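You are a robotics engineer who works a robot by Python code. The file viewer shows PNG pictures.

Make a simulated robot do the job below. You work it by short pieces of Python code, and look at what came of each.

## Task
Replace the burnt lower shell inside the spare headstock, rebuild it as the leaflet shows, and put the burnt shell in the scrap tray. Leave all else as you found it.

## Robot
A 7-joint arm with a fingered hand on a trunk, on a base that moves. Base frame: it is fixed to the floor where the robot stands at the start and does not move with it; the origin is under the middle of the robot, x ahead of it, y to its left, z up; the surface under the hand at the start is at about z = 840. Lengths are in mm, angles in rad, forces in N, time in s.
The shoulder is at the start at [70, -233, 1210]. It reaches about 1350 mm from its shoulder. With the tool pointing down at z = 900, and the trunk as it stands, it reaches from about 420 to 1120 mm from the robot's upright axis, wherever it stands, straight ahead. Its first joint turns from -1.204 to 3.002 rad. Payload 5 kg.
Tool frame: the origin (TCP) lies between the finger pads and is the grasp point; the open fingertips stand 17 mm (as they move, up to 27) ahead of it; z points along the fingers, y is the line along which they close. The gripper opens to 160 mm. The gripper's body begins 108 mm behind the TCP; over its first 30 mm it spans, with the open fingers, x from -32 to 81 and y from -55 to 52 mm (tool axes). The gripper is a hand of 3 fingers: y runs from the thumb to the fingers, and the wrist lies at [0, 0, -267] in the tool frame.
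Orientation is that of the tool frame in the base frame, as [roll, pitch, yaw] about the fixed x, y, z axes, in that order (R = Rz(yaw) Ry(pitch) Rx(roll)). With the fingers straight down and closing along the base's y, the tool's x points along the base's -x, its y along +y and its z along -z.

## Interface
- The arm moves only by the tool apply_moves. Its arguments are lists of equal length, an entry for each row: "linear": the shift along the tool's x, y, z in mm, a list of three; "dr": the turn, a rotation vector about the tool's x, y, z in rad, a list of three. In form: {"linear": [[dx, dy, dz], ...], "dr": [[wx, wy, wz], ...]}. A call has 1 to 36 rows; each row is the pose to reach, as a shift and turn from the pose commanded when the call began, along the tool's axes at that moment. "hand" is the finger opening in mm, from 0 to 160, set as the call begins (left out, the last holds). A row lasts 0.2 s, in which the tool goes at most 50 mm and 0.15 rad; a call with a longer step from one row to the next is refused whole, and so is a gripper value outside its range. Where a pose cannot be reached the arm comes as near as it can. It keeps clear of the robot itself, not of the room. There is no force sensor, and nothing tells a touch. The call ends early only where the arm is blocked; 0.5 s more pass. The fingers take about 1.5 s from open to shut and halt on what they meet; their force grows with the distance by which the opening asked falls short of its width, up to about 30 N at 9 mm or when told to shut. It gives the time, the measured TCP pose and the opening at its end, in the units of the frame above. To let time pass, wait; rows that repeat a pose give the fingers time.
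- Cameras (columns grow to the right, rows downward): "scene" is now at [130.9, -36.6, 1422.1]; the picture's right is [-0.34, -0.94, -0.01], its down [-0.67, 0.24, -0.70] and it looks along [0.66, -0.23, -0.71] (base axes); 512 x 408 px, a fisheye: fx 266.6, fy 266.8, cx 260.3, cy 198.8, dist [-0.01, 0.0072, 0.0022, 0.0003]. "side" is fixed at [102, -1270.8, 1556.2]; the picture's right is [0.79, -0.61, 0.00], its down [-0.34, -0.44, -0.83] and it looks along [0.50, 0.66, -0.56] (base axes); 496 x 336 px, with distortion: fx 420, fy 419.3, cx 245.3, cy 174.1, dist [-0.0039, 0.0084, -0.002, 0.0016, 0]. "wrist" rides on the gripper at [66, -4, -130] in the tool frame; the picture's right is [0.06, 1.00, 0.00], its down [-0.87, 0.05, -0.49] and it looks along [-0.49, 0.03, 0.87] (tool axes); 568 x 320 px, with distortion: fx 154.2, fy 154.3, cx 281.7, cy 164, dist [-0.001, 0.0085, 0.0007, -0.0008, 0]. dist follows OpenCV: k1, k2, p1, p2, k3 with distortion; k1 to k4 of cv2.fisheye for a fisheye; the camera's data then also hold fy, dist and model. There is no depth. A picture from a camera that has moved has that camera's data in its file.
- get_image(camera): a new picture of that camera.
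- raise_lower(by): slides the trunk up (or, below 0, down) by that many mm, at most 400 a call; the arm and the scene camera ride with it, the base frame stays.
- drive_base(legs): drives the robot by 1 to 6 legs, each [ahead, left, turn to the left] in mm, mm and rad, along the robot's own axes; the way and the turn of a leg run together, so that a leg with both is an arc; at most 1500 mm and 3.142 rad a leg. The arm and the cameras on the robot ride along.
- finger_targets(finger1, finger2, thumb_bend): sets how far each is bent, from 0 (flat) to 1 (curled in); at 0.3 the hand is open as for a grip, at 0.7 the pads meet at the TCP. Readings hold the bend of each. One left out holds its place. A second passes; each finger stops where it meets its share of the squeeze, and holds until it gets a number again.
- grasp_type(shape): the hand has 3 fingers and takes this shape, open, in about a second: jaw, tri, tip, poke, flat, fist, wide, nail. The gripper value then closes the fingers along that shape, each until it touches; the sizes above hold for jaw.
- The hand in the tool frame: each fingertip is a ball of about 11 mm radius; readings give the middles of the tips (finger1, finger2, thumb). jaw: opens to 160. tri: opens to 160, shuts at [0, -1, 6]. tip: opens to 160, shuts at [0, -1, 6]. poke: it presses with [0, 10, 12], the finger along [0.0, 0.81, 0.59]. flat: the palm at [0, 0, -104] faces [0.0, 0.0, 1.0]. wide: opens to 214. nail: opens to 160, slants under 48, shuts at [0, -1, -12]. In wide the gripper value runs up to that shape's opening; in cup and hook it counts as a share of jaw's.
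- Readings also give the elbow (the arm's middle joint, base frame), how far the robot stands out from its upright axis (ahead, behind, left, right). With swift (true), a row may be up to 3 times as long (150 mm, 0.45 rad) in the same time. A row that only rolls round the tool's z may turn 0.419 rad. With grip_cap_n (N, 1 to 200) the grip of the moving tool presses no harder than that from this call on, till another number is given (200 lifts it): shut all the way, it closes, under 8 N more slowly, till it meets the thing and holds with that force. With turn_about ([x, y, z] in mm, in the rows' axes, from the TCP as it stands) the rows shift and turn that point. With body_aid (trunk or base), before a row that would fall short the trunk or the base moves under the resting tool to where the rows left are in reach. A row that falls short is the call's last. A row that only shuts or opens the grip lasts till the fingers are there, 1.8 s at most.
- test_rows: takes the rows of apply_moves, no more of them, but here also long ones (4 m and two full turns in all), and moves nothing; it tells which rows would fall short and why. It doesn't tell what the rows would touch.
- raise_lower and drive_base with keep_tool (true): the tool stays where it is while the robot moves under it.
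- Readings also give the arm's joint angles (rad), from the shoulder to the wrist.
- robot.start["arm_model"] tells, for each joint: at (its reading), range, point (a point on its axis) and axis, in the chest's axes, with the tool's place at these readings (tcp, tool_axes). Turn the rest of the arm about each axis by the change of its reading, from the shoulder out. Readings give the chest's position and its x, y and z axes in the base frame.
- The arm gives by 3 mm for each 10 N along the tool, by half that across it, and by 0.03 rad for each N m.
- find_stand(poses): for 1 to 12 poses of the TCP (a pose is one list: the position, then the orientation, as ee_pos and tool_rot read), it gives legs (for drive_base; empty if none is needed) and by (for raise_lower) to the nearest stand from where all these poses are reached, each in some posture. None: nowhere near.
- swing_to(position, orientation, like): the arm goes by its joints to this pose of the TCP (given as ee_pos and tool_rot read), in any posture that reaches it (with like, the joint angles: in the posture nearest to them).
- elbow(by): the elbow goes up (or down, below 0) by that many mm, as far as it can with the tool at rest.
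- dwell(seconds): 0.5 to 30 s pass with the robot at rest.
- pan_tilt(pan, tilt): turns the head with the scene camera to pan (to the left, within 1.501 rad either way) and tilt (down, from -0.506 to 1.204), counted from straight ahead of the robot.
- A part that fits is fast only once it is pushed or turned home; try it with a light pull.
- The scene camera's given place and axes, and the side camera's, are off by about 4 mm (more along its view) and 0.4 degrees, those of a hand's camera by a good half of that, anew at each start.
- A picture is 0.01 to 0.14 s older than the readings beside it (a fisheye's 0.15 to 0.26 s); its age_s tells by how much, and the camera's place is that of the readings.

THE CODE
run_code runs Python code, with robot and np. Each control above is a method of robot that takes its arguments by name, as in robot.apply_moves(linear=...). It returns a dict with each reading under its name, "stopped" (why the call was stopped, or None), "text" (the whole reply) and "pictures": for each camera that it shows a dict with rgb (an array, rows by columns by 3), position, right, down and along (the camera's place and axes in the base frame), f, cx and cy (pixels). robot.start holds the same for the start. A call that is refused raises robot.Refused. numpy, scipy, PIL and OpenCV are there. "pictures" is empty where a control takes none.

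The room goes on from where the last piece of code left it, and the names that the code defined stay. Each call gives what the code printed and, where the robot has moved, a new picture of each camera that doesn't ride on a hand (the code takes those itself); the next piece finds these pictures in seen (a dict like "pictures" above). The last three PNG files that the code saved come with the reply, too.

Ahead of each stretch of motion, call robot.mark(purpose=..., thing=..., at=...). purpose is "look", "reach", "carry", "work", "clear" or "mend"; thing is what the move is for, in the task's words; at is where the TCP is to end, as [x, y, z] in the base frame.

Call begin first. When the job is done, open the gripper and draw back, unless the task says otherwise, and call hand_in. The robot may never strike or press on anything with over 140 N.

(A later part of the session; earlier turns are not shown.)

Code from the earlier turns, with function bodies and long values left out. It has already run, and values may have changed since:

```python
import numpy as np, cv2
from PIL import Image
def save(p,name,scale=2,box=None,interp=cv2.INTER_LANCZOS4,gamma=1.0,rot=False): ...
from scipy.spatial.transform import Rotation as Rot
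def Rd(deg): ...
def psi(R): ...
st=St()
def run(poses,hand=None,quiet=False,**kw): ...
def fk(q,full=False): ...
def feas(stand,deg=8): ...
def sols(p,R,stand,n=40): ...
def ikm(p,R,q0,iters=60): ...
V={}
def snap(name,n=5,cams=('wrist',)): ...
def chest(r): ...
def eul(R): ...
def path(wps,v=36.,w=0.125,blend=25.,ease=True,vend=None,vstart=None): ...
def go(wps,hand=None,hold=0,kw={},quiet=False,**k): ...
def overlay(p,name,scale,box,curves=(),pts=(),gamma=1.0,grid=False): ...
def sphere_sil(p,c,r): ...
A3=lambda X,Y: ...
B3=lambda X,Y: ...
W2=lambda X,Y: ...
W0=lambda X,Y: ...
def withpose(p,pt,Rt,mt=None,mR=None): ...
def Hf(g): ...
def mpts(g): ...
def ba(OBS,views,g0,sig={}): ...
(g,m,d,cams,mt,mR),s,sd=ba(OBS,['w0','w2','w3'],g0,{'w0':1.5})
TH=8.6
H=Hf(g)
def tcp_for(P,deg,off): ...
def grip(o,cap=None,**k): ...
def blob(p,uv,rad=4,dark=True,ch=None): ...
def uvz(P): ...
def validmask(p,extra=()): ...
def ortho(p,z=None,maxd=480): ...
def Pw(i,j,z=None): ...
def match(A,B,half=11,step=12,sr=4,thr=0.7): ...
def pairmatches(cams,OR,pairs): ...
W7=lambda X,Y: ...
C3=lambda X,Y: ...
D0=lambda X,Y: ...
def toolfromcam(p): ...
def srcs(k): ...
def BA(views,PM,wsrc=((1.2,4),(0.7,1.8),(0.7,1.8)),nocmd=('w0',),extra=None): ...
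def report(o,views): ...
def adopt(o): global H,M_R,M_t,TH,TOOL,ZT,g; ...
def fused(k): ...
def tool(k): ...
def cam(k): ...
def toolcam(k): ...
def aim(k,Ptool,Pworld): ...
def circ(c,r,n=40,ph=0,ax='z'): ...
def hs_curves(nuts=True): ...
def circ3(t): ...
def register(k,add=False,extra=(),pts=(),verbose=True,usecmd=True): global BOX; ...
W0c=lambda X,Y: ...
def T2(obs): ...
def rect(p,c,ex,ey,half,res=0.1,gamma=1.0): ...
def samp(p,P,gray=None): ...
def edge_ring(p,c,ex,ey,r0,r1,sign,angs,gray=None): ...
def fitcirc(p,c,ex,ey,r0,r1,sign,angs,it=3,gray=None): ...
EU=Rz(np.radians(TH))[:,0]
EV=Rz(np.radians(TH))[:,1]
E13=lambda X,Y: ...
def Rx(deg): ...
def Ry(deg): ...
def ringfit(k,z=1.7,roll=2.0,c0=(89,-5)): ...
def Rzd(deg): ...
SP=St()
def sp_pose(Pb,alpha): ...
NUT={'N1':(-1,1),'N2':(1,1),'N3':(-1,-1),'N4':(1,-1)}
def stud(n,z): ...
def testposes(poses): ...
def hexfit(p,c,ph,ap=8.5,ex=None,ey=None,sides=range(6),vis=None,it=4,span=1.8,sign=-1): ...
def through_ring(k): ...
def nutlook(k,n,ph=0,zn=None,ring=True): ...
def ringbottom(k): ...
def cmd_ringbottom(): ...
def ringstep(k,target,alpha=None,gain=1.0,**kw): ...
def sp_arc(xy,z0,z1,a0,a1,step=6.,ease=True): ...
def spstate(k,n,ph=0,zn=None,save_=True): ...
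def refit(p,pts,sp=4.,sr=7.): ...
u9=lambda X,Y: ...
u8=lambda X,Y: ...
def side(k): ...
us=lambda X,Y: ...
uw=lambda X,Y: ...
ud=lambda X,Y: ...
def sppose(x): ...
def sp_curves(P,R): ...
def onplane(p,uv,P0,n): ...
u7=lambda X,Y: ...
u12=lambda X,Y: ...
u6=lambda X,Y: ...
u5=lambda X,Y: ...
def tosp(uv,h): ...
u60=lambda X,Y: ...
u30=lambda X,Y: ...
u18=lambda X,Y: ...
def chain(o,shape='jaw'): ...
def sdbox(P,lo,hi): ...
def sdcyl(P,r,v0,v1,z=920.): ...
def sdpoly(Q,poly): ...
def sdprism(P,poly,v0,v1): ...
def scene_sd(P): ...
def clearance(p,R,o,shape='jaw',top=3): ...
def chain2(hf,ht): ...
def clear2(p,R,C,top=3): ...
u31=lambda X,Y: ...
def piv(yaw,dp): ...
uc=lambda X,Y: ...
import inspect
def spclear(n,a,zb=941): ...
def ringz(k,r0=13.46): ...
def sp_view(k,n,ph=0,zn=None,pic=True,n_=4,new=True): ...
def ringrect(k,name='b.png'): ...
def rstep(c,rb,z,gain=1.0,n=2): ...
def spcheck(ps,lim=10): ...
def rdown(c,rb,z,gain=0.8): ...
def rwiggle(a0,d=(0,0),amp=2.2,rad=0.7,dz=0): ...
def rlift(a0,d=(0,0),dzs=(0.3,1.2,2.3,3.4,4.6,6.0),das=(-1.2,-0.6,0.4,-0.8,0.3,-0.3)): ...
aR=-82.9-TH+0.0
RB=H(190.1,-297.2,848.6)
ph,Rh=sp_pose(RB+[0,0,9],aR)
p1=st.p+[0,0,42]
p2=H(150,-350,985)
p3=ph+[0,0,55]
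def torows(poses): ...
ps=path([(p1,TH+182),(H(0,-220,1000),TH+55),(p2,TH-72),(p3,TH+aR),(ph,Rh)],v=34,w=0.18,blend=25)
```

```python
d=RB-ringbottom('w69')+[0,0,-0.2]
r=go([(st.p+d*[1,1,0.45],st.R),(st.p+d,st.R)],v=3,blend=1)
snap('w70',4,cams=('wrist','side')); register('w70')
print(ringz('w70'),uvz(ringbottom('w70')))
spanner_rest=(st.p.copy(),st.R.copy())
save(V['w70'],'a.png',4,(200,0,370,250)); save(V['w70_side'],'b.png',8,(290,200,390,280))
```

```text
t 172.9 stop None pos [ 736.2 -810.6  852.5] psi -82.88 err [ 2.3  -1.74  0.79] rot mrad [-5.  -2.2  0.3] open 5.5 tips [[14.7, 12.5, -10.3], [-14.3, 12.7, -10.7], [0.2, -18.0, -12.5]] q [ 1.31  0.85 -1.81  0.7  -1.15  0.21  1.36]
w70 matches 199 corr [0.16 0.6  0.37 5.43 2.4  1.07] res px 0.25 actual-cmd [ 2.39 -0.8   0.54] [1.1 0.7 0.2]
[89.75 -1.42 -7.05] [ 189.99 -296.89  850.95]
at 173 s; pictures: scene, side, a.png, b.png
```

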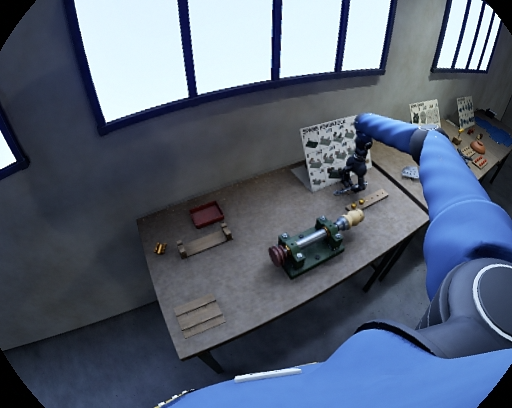

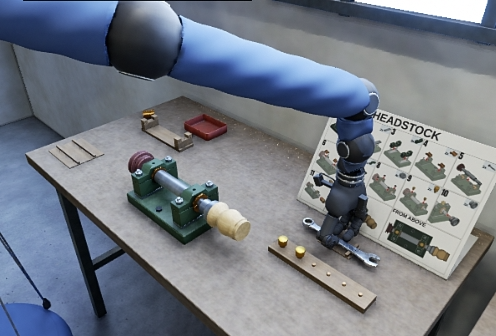

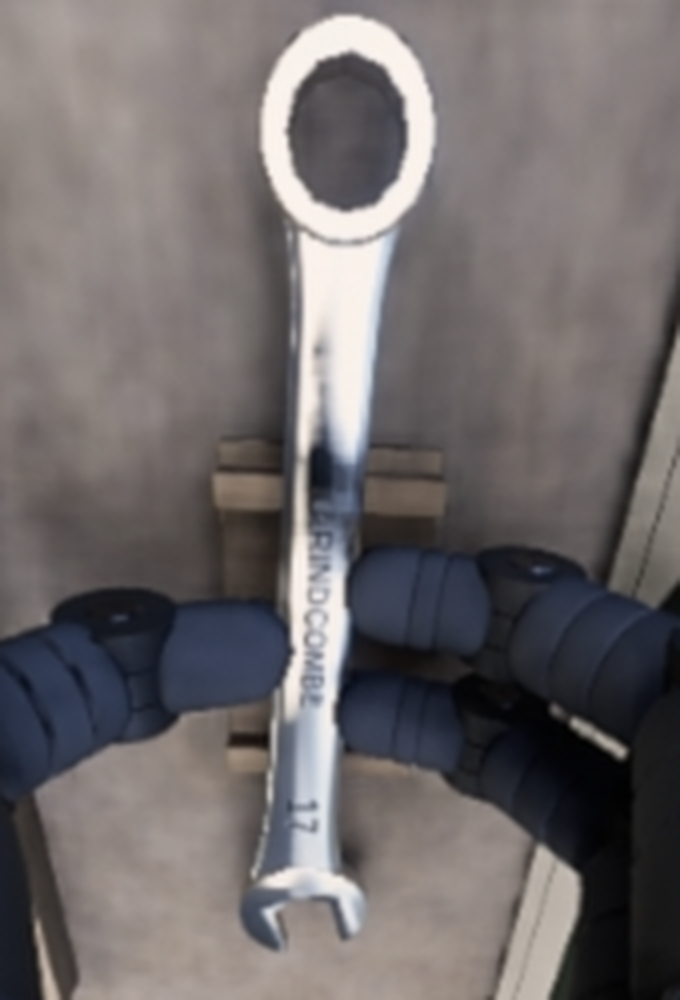

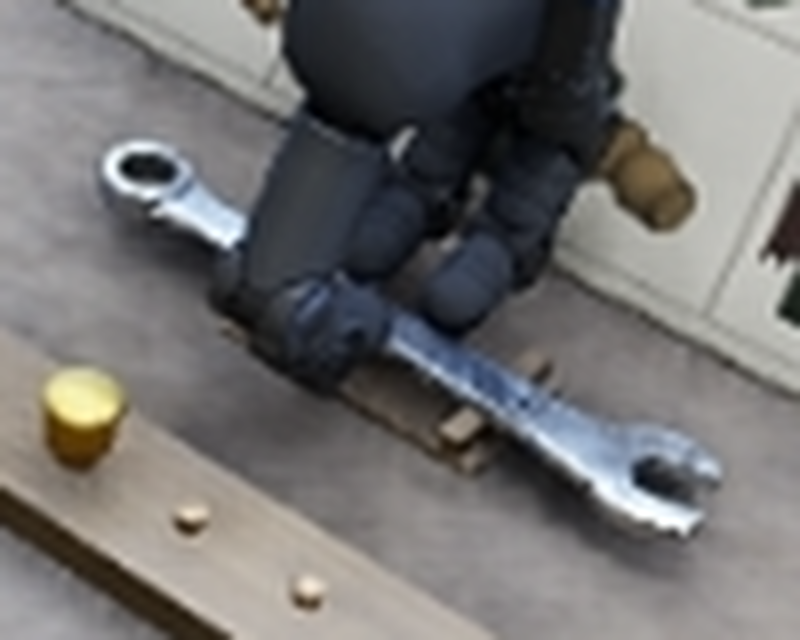

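```python
p0=st.p.copy()
robot.mark(purpose="clear",thing="spanner",at=list(map(float,p0+[0,0,30])))
r=run([(p0,st.R),(p0+[0,0,0.0],st.R),(p0+[0,0,0.5],st.R)],hand=38,grip_cap_n=20)
snap('w71',4,cams=('wrist','side')); register('w71')
t=ringz('w71'); print(t,uvz(tool('w71')[0]+tool('w71')[1]@t))
save(V['w71'],'a.png',4,(200,0,370,250)); save(V['w71_side'],'b.png',8,(290,200,390,280))
```

```text
t 175.2 stop None pos [ 734.8 -808.6  850.7] psi -82.71 err [ 0.9   0.26 -1.51] rot mrad [-2.1 -0.7  3.3] open 36.6 tips [[15.2, 30.8, -11.9], [-15.0, 29.3, -12.2], [-0.6, -30.9, -12.5]] q [ 1.31  0.85 -1.81  0.7  -1.15  0.21  1.36]
w71 matches 184 corr [ 0.67  0.04 -0.27  1.93  0.49  0.25] res px 0.35 actual-cmd [ 2.04  0.02 -1.51] [ 0.3 -0.1  2. ]
[89.06 -0.91 -8.68] [ 190.03 -296.79  860.49]
at 175 s; pictures: scene, side, a.png, b.png
```

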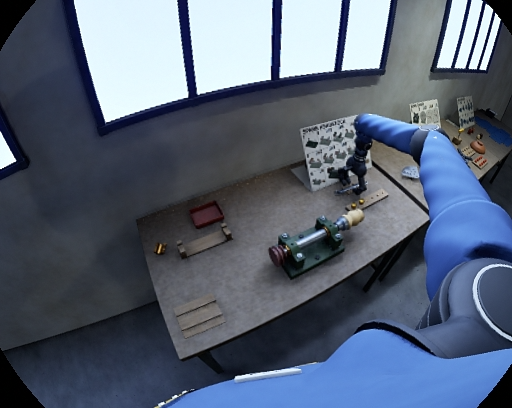

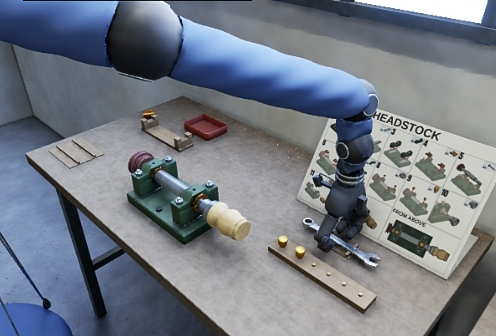

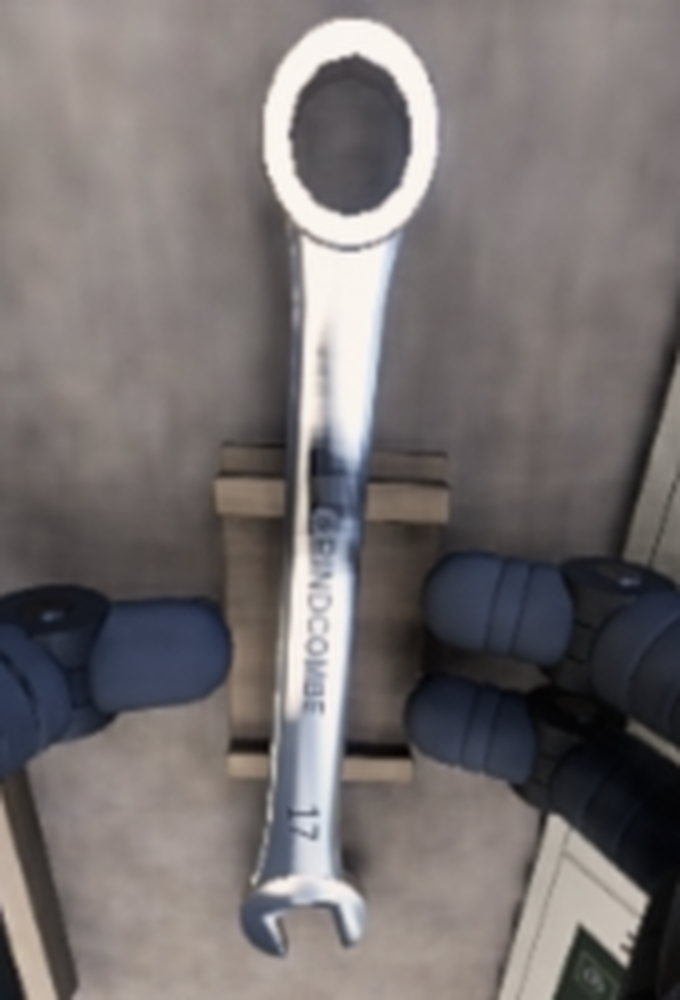

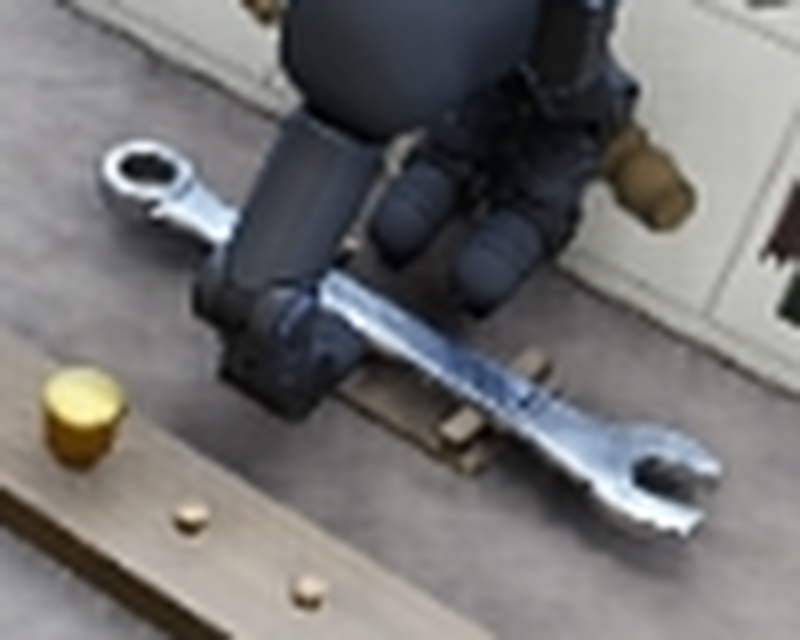

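```python
spanner_regrip=(st.p.copy(),st.R.copy()); spanner_ring=H(190.03,-296.8,860.3)
THB=np.array([0,-92,4.6])
def thumb_pose(B,alpha): R=Rd(TH+alpha); return np.asarray(B,float)-R@THB,R
def ballpt(n,phi,R,z,c=None):
    c=stud(n,0)[:2] if c is None else np.asarray(c)[:2]; a=np.radians(phi+TH)
    return np.r_[c+R*np.array([np.cos(a),np.sin(a)]),z]
ph,Rh=thumb_pose(ballpt('N3',100,27,957),-90)
robot.mark(purpose="clear",thing="spanner",at=list(map(float,H(165,-360,950))))
r=go([(st.p+[0,0,45],st.R),(H(165,-360,950),Rh)],v=34,vend=[1.0])
robot.mark(purpose="reach",thing="near front nut",at=list(map(float,ph)))
ps=path([(H(110,-270,1005),Rh),(ph+[0,-10,45],Rh),(ph,Rh)],v=36,blend=25,vstart=[0.8])
for p,R in ps:
    c_=clearance(p,R,160,'jaw',1)[0]
    if c_[0]<15: print(uvz(p),c_)
r=run(ps,hand=160)
print(r['text'])
snap('w72',4,cams=('wrist','side')); register('w72')
save(V['w72'],'a.png',2); save(V['w72_side'],'b.png',8,(130,150,230,230))
```

```text
t 176.8 stop None pos [ 708.2 -788.   949.5] psi -81.57 err [-0.24 -1.07 -0.5 ] rot mrad [-0.4  2.6 -0.8] open 36.6 tips [[15.2, 30.8, -11.9], [-15.0, 29.3, -12.2], [-0.6, -30.9, -12.5]] q [ 1.46  1.01 -1.8   1.04 -1.26  0.11  1.48]
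[ 39.15 -59.77 967.5 ] (14.3, 'cap2', [0.0, -92.0, 17.0])
[ 39.35 -58.47 961.6 ] (10.5, 'cap2', [0.0, -92.0, 14.0])
t 180.5 stop None pos [ 538.8 -507.7  962. ] psi -81.57 err [-0.89 -0.48  0.4 ] rot mrad [ 1.6  2.9 -0.8] open 159.0 tips [[14.6, 90.0, 5.9], [-15.1, 90.9, 6.2], [-0.4, -91.7, 4.6]] q [ 1.5   1.13 -1.84  1.92 -1.27 -0.14  2.19]
t: 180.5
ee_pos: [538.8, -507.7, 962.0]
tool_rot: [-3.139, -0.002, 1.718]
opening: 159.0
shape: nail
bend: [0.3, 0.3, 0.3]
fingertips: [[14.6, 90.0, 5.9], [-15.1, 90.9, 6.2], [-0.4, -91.7, 4.6]]
joint angles: [1.497, 1.134, -1.836, 1.916, -1.271, -0.143, 2.19]
elbow: [238.3, -775.3, 1457.5]
joints allow a turn about the tool's z of: [0.873, -5.236]
trunk travel left (down, up): [-878.0, 62.0]
robot x, y, heading: [-100.3, -49.7, 0.002]
stands out: [744.0, 280.0, 280.0, 825.0]
chest position: [-95.1, -58.2, 1486.8]
chest axes: [[1.0, 0.0002, -0.0036], [-0.0002, 1.0, 0.0055], [0.0036, -0.0055, 1.0]]
head pan, tilt: [-0.342, 0.785]
w72 matches 227 corr [-0.9  -0.09  0.45  0.04  0.11  0.34] res px 0.18 actual-cmd [-1.35 -0.42  0.6 ] [ 1.5  2.8 -1. ]
at 181 s; pictures: scene, side, a.png, b.png
```

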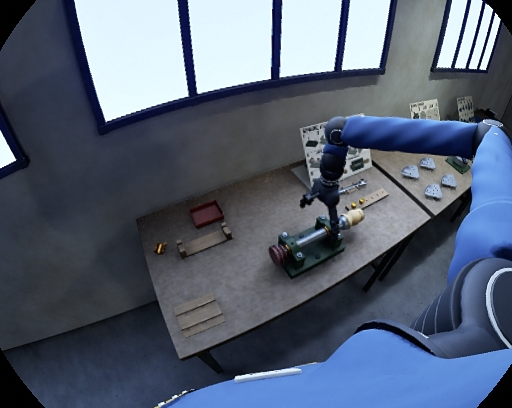

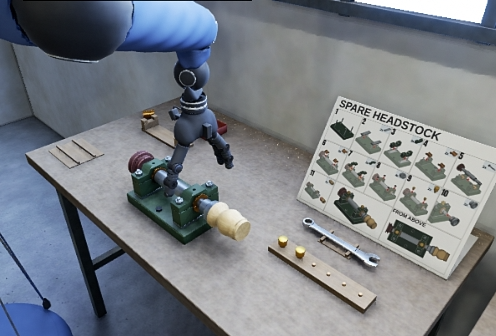

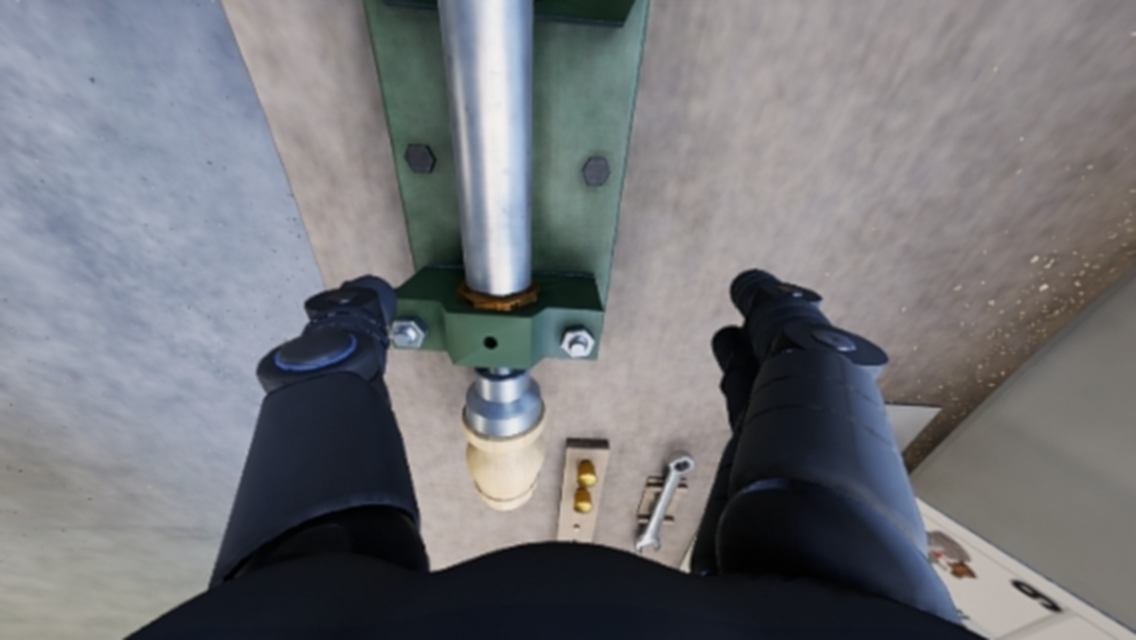

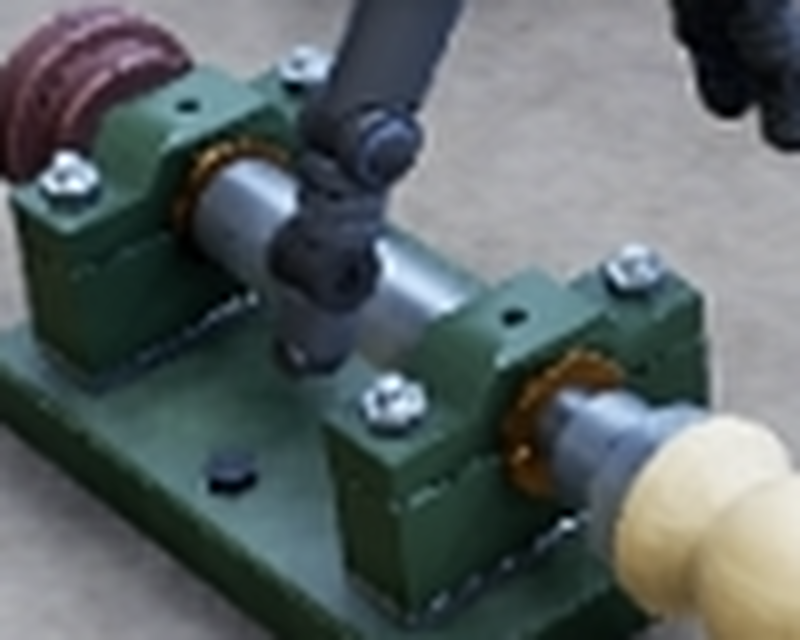

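```python
k='w72'; pt,Rt=tool(k); B=pt+Rt@THB; print(uvz(B))
def nutcurves(n,zn,ph,c=None):
    c=stud(n,0)[:2] if c is None else np.asarray(c)[:2]
    return [circ(np.r_[c,zn],9.8,6,np.radians(TH+ph)),(circ(np.r_[c,zn-8],9.8,6,np.radians(TH+ph)),(0,255,0)),(circ(np.r_[c,g['zstud']],4),(0,255,255))]
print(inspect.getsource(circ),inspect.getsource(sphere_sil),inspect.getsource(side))
overlay(cam(k),'a.png',12,(150,125,225,185),[sphere_sil(cam(k),B,11)]+nutcurves('N3',945.6,5),gamma=0.7)
save(V[k],'c.png',12,(150,125,225,185),gamma=0.7)
s=side(k)
overlay(s,'b.png',20,(155,175,195,210),[sphere_sil(s,B,11)]+nutcurves('N3',945.6,5),gamma=0.6)
```

```text
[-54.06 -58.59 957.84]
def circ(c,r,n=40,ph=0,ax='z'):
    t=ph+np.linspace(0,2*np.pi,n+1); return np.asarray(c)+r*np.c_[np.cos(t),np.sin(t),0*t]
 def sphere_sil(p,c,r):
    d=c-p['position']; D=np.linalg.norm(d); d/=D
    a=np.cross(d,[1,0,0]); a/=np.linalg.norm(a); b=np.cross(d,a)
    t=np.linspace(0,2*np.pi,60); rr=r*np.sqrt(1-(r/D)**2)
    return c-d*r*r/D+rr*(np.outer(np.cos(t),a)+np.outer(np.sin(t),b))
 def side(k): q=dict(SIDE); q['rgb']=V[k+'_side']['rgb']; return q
at 181 s; pictures: a.png, c.png, b.png
```

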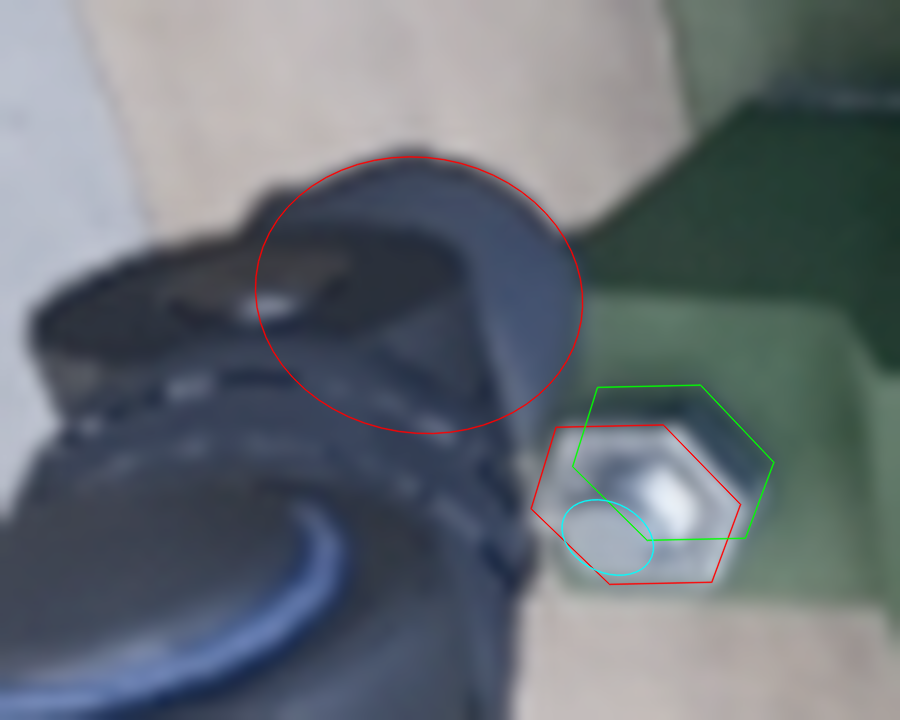

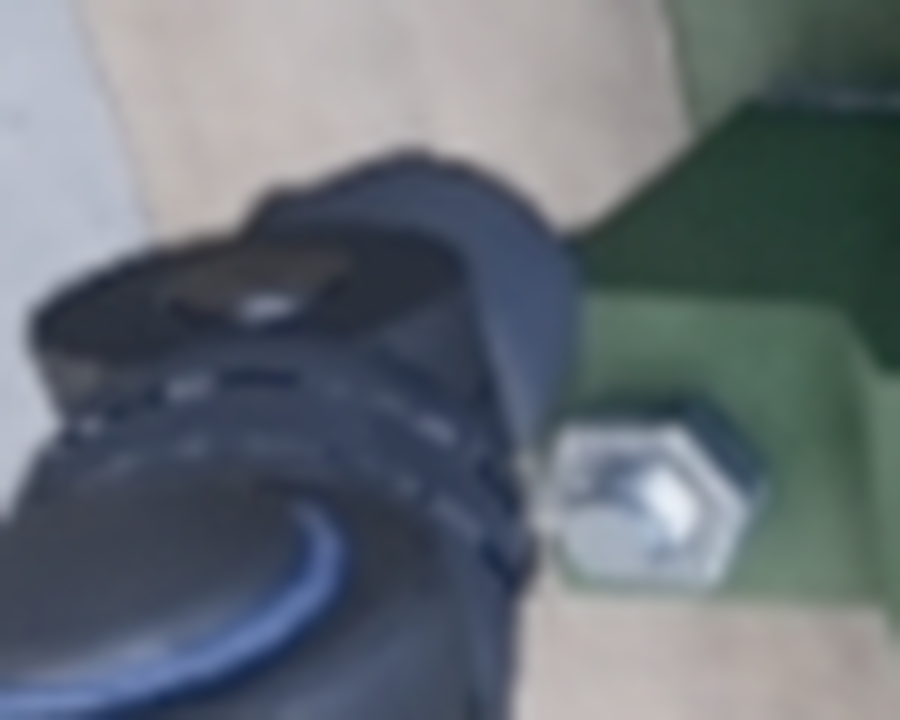

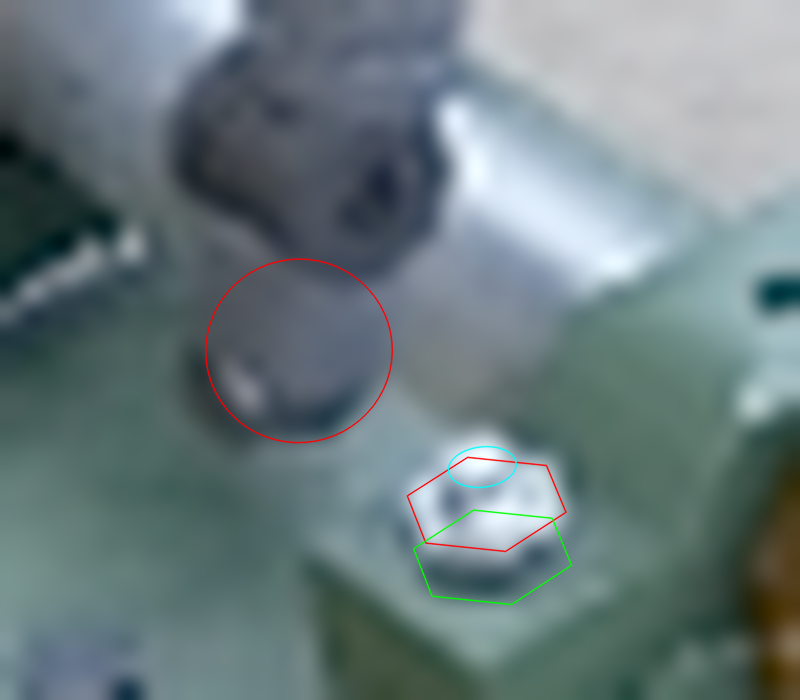

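```python
def flicks(n,c,z,k,alpha,sgn=1,Rc=17.3,half=82,dz=0.0,step=20.5,first=True):
    """thumb tip rolls round the outer half of the nut; sgn=1 loosens"""
    out=180 if NUT[n][0]<0 else 0; B=[]
    m=int(round(2*half/step))
    for i in range(k):
        z0=z+dz*i
        B+=[ballpt(n,out+sgn*a,Rc,z0+dz*j/m,c) for j,a in enumerate(np.linspace(-half,half,m+1))]
        B+=[ballpt(n,out+sgn*(half+4),24.5,z0+dz,c),ballpt(n,out+sgn*33,27.5,z0+dz,c),ballpt(n,out-sgn*33,27.5,z0+dz,c),ballpt(n,out-sgn*(half+3),25,z0+dz,c)]
    return [thumb_pose(b,alpha) for b in B]
cN3=H(-47.0,-85.0,0)
ps=[thumb_pose(ballpt('N3',96,25,950.2,cN3),-90)]+flicks('N3',cN3,950.0,2,-90,dz=0.5)
robot.mark(purpose="work",thing="spin the near front nut off its stud",at=list(map(float,ps[-1][0])))
r=run(ps)
snap('w73',4,cams=('wrist','side')); register('w73')
k='w73'; pt,Rt=tool(k); B=pt+Rt@THB; print(uvz(B))
overlay(cam(k),'a.png',12,(150,125,225,185),[sphere_sil(cam(k),B,11)]+nutcurves('N3',945.2,5),gamma=0.7)
save(V[k],'c.png',12,(150,125,225,185),gamma=0.7)
save(V[k+'_side'],'b.png',20,(155,175,195,210),gamma=0.6)
```

```text
t 186.4 stop None pos [ 546.5 -509.5  954. ] psi -81.62 err [ 3.13 -1.18 -1.6 ] rot mrad [-1.8  5.4 -1.8] open 159.0 tips [[14.6, 90.0, 5.9], [-15.1, 90.9, 6.2], [0.8, -91.3, 5.8]] q [ 1.48  1.13 -1.83  1.89 -1.26 -0.15  2.17]
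w73 matches 224 corr [-0.18 -0.3  -0.85 -0.04  0.98  0.19] res px 0.17 actual-cmd [ 2.25 -1.19 -2.37] [-0.4  5.7 -1.8]
[-47.16 -61.43 949.15]
at 186 s; pictures: scene, side, a.png, c.png, b.png
```

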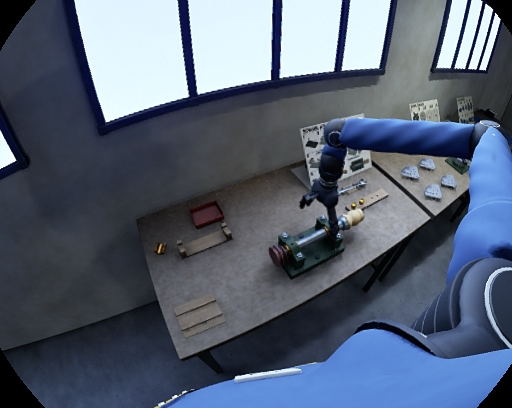

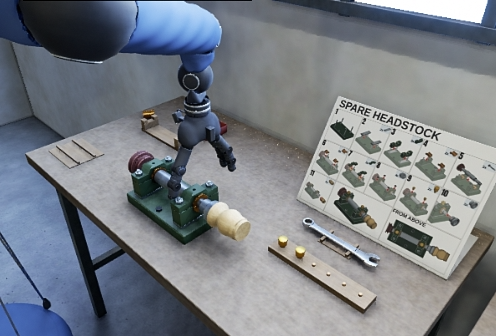

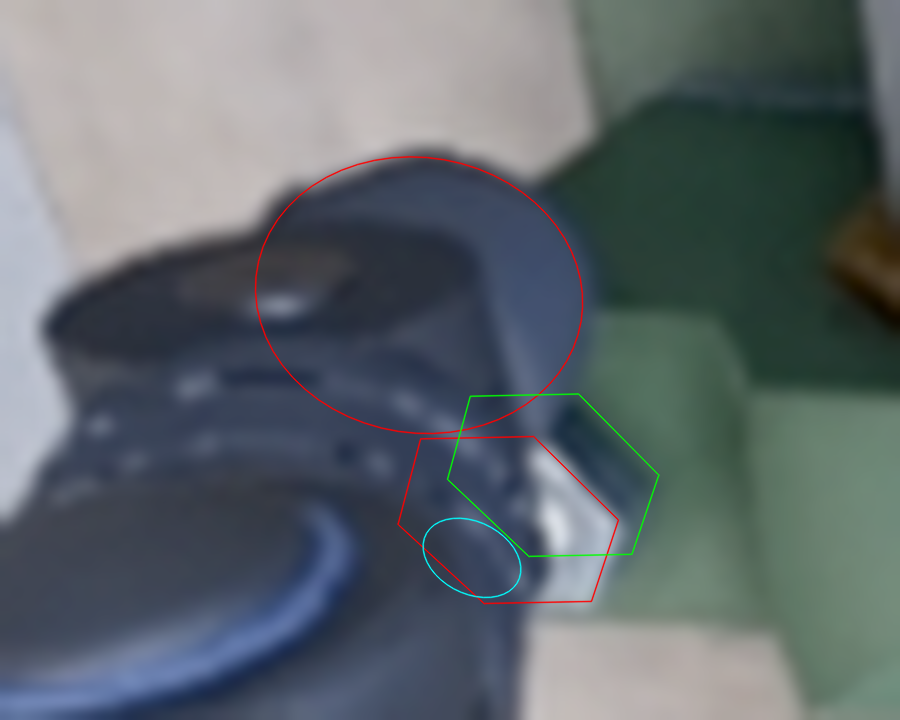

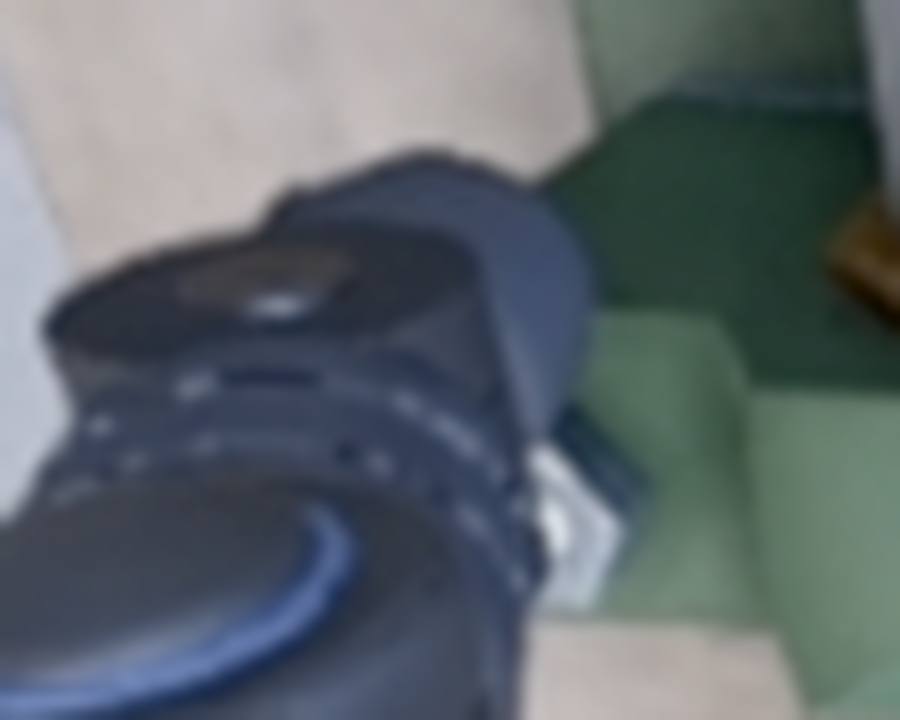

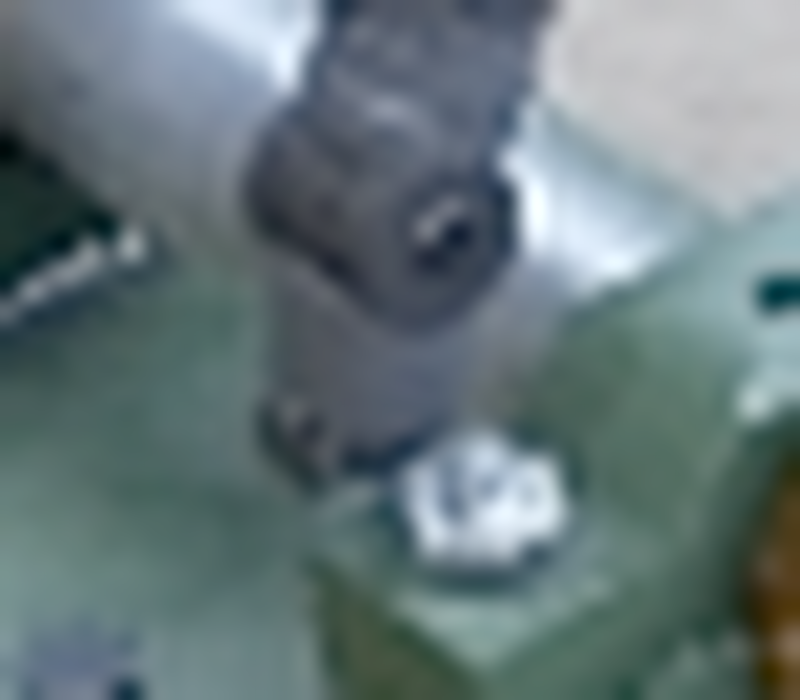

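```python
snap('w73b',6,cams=('wrist','side','scene')); register('w73b')
ims=[rect(cam(k),stud('N3',944.8),EU,EV,16,0.06,gamma=0.8) for k in ('w72','w73b')]
Image.fromarray(np.hstack(ims)).save('a.png')
ims=[cv2.resize(V[k+'_side']['rgb'][188:208,168:192],None,fx=24,fy=24,interpolation=cv2.INTER_LANCZOS4) for k in ('w72','w73b')]
Image.fromarray(np.hstack(ims)).save('b.png')
print(st.r['text'])
```

```text
w73b matches 221 corr [-0.17 -0.29 -0.85 -0.06  1.01  0.13] res px 0.17 actual-cmd [ 2.25 -1.17 -2.36] [-0.4  5.7 -1.9]
t: 186.4
ee_pos: [546.5, -509.5, 954.0]
tool_rot: [-3.136, 0.001, 1.717]
opening: 159.0
shape: nail
bend: [0.3, 0.3, 0.3]
fingertips: [[14.6, 90.0, 5.9], [-15.1, 90.9, 6.2], [0.8, -91.3, 5.8]]
joint angles: [1.48, 1.126, -1.831, 1.892, -1.26, -0.148, 2.175]
elbow: [242.5, -774.5, 1456.1]
joints allow a turn about the tool's z of: [0.873, -5.236]
trunk travel left (down, up): [-878.0, 62.0]
robot x, y, heading: [-100.2, -49.7, 0.002]
stands out: [751.0, 280.0, 280.0, 823.0]
chest position: [-92.7, -57.5, 1490.6]
chest axes: [[1.0, -0.0003, -0.0047], [0.0003, 1.0, 0.0052], [0.0047, -0.0052, 1.0]]
head pan, tilt: [-0.342, 0.785]
at 186 s; pictures: a.png, b.png
```

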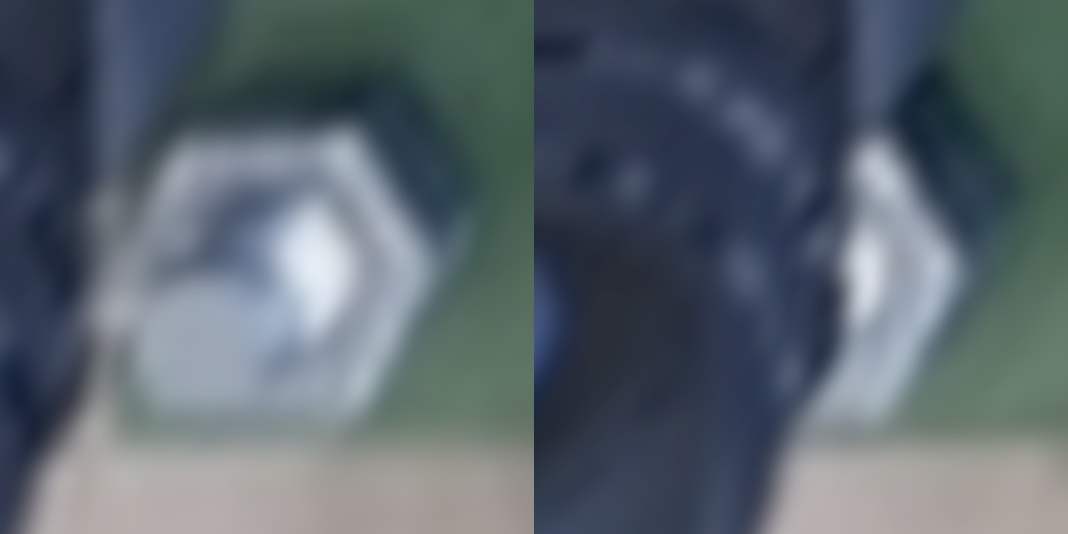

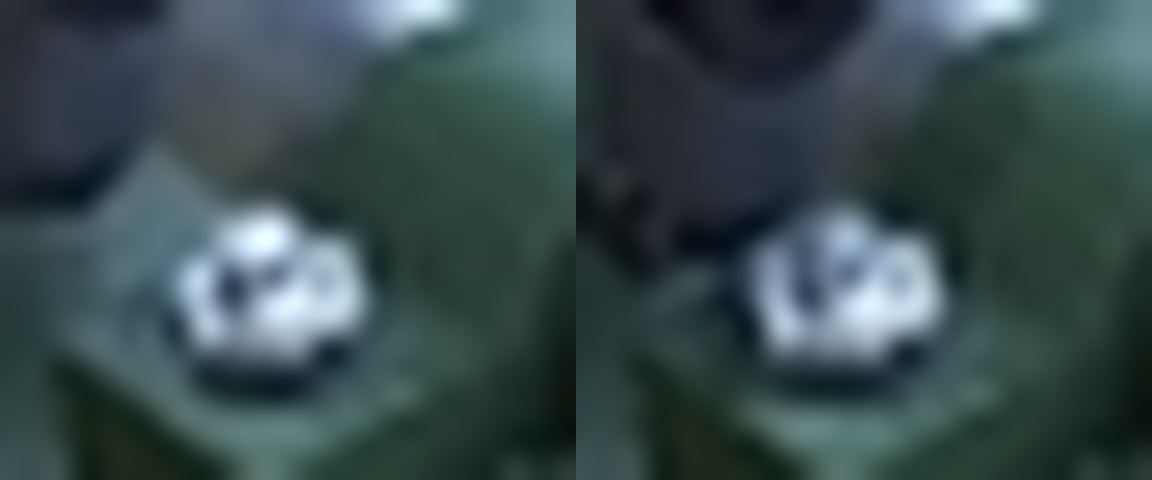

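```python
def thumbview(k,n,zn=944.8,ph=0,pics=True):
    snap(k,4,cams=('wrist','side')); register(k,verbose=False)
    pt,Rt=tool(k); B=pt+Rt@THB; d=uvz(B)-uvz(stud(n,0))
    print(k,'ball',uvz(B).round(1),'R %.1f phi %.0f'%(np.hypot(d[0],d[1]),np.degrees(np.arctan2(d[1],d[0]))%360),'cmd',uvz(st.p+st.R@THB).round(1),'thumb',st.r['fingertips'][2])
    return rect(cam(k),stud(n,zn),EU,EV,20,0.08,gamma=0.8)
cN3=H(-48.0,-85.0,0)
r=run([thumb_pose(ballpt('N3',a,R,950.6,cN3),-90) for a,R in ((105,24),(120,22),(128,19),(130,17),(130,16.5),(130,16.5))])
i1=thumbview('w74','N3')
r=run([thumb_pose(ballpt('N3',a,16.5,950.6,cN3),-90) for a in (136,143,150,150)])
i2=thumbview('w75','N3')
Image.fromarray(np.hstack([i1,i2])).save('a.png')
a=np.hstack([cv2.resize(V[k]['rgb'][120:190,150:235],None,fx=8,fy=8,interpolation=cv2.INTER_LANCZOS4) for k in ('w74','w75')])
Image.fromarray((255*(a/255.)**0.7).astype(np.uint8)).save('b.png')
```

```text
t 187.9 stop None pos [ 536.3 -521.6  955.2] psi -81.74 err [0.45 0.24 0.  ] rot mrad [ 1.6  2.9 -3.8] open 158.4 tips [[14.6, 90.0, 5.9], [-15.1, 90.9, 6.2], [-0.2, -92.5, 3.8]] q [ 1.48  1.15 -1.83  1.9  -1.26 -0.15  2.16]
w74 ball [-59.  -72.7 950.5] R 16.6 phi 132 cmd [-58.6 -72.4 950.6] thumb [-0.2, -92.5, 3.8]
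t 188.8 stop None pos [ 532.1 -526.8  955.7] psi -81.62 err [-0.76 -0.07  0.5 ] rot mrad [ 1.6  2.9 -1.8] open 159.0 tips [[14.6, 90.0, 5.9], [-15.1, 90.9, 6.2], [0.2, -92.1, 4.6]] q [ 1.48  1.16 -1.83  1.9  -1.26 -0.15  2.15]
w75 ball [-62.9 -76.6 951.5] R 17.1 phi 150 cmd [-62.3 -76.8 950.6] thumb [0.2, -92.1, 4.6]
at 189 s; pictures: scene, side, a.png, b.png
```

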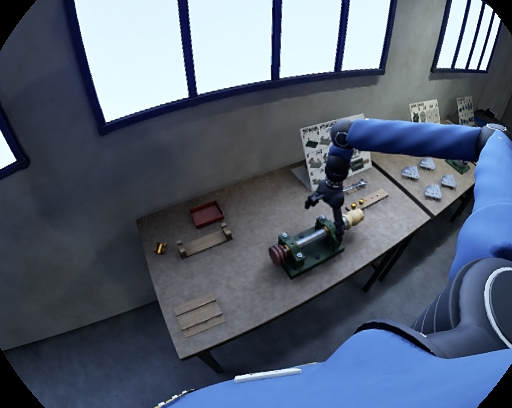

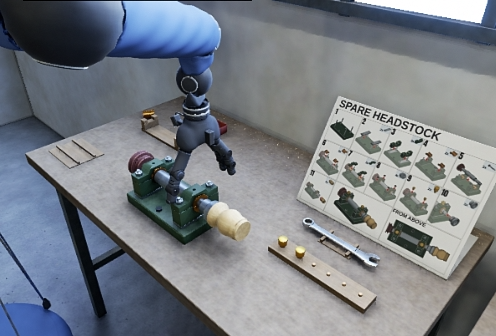

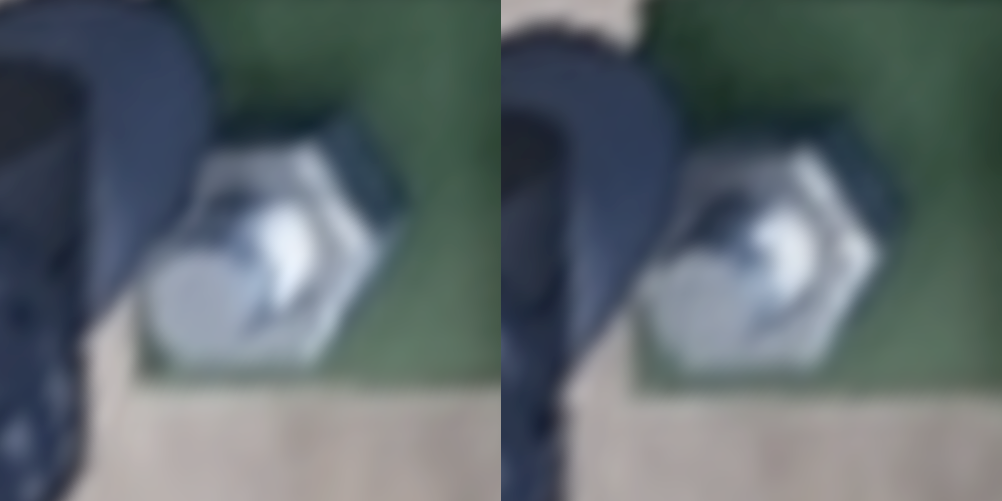

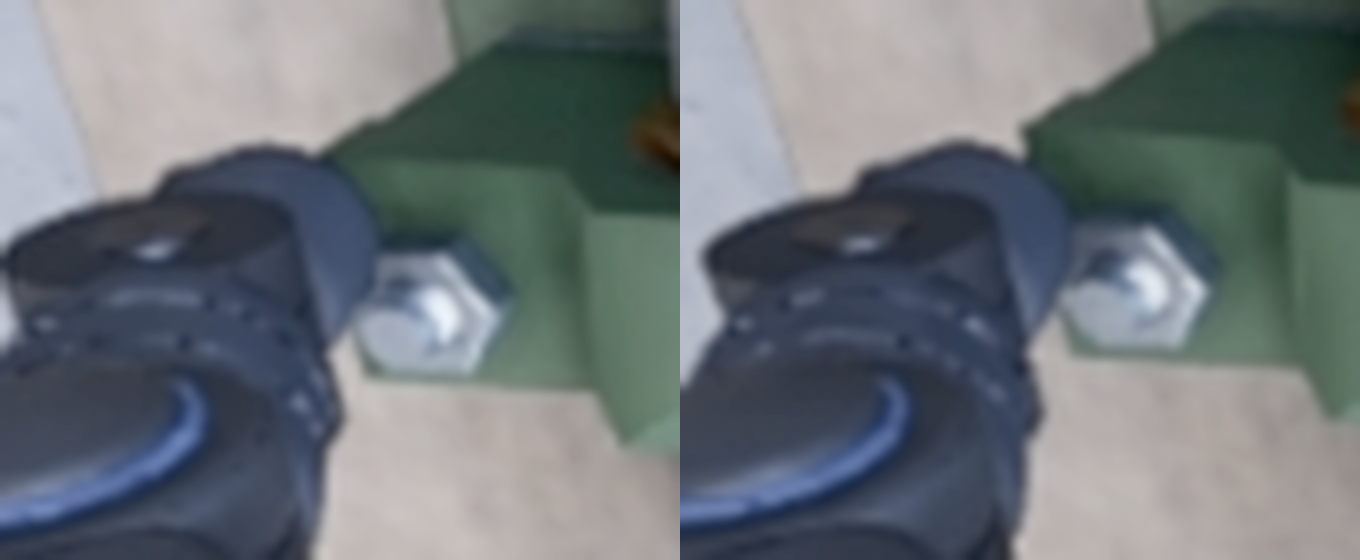

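```python
r=run([thumb_pose(ballpt('N3',a,R,z,cN3),-90) for a,R,z in ((150,15.5,948.5),(152,14,947.3),(158,14,947),(165,14,947),(172,14,947),(172,14,947))])
i3=thumbview('w76','N3')
Image.fromarray(np.hstack([i2,i3])).save('a.png')
a=np.hstack([cv2.resize(V[k]['rgb'][120:190,150:235],None,fx=8,fy=8,interpolation=cv2.INTER_LANCZOS4) for k in ('w75','w76')])
Image.fromarray((255*(a/255.)**0.7).astype(np.uint8)).save('b.png')
```

```text
t 190.5 stop None pos [ 532.9 -533.4  951.7] psi -81.97 err [-1.31 -0.5   0.1 ] rot mrad [-0.4  9.6 -7.8] open 158.5 tips [[14.6, 90.0, 5.9], [-15.1, 90.9, 6.2], [-0.6, -93.7, 3.5]] q [ 1.47  1.16 -1.83  1.89 -1.26 -0.14  2.14]
w76 ball [-63.6 -82.7 947.8] R 15.8 phi 171 cmd [-61.9 -83.1 947. ] thumb [-0.6, -93.7, 3.5]
at 190 s; pictures: scene, side, a.png, b.png
```

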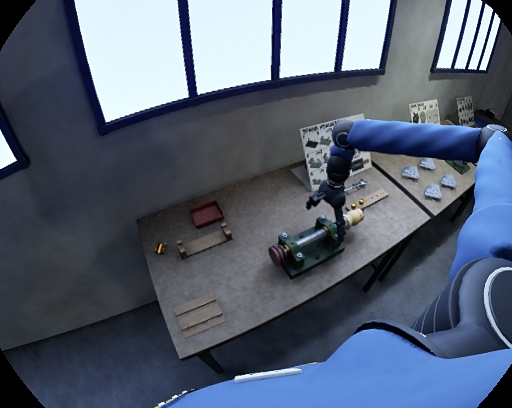

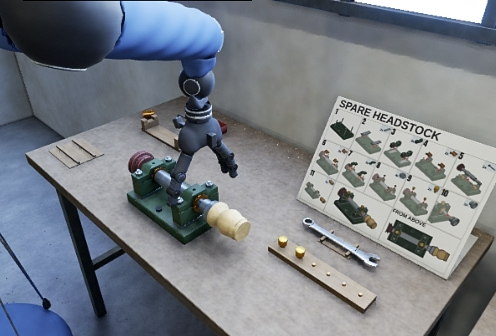

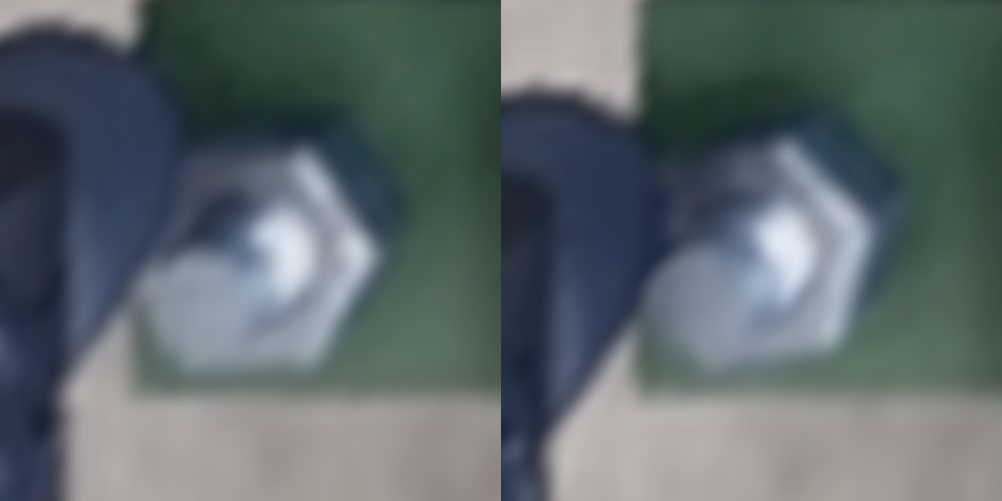

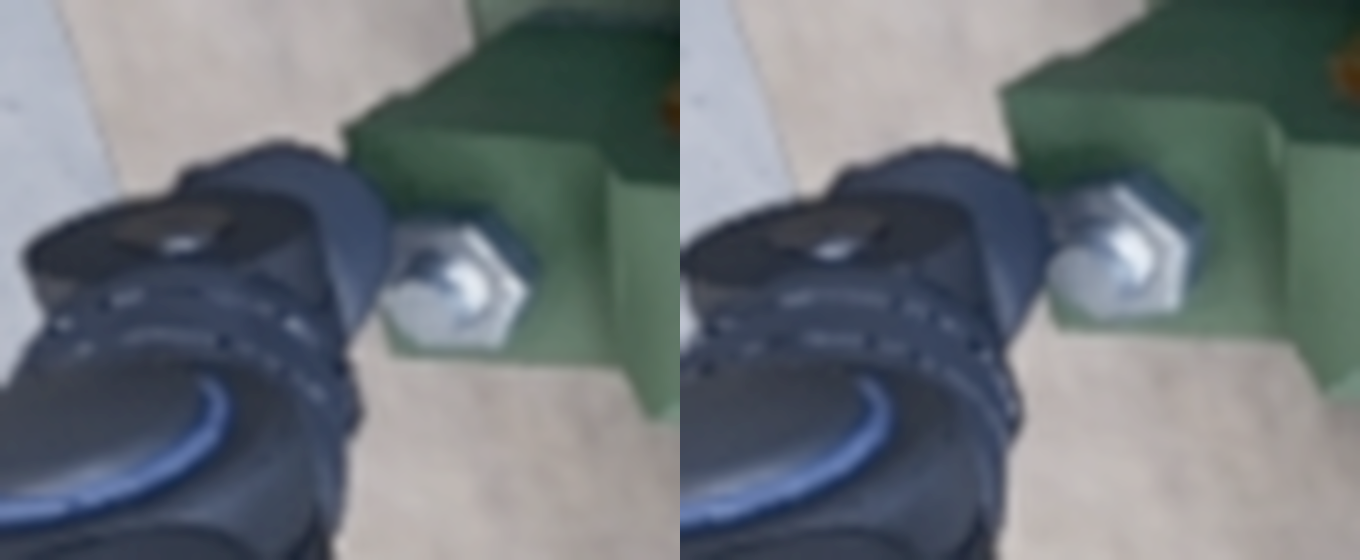

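```python
r=run([thumb_pose(ballpt('N3',a,14,947,cN3),-90) for a in (178,185,192,192)])
i4=thumbview('w77','N3')
Image.fromarray(np.hstack([i3,i4])).save('a.png')
```

```text
t 191.6 stop None pos [ 532.9 -537.3  951.6] psi -81.74 err [-2.19  0.38  0.  ] rot mrad [-0.  13.7 -3.8] open 158.9 tips [[14.6, 90.0, 5.9], [-15.1, 90.9, 6.2], [0.4, -92.8, 4.1]] q [ 1.47  1.17 -1.83  1.88 -1.26 -0.14  2.13]
w77 ball [-63.9 -88.  948.1] R 16.2 phi 191 cmd [-61.7 -87.9 947. ] thumb [0.4, -92.8, 4.1]
at 192 s; pictures: scene, side, a.png
```

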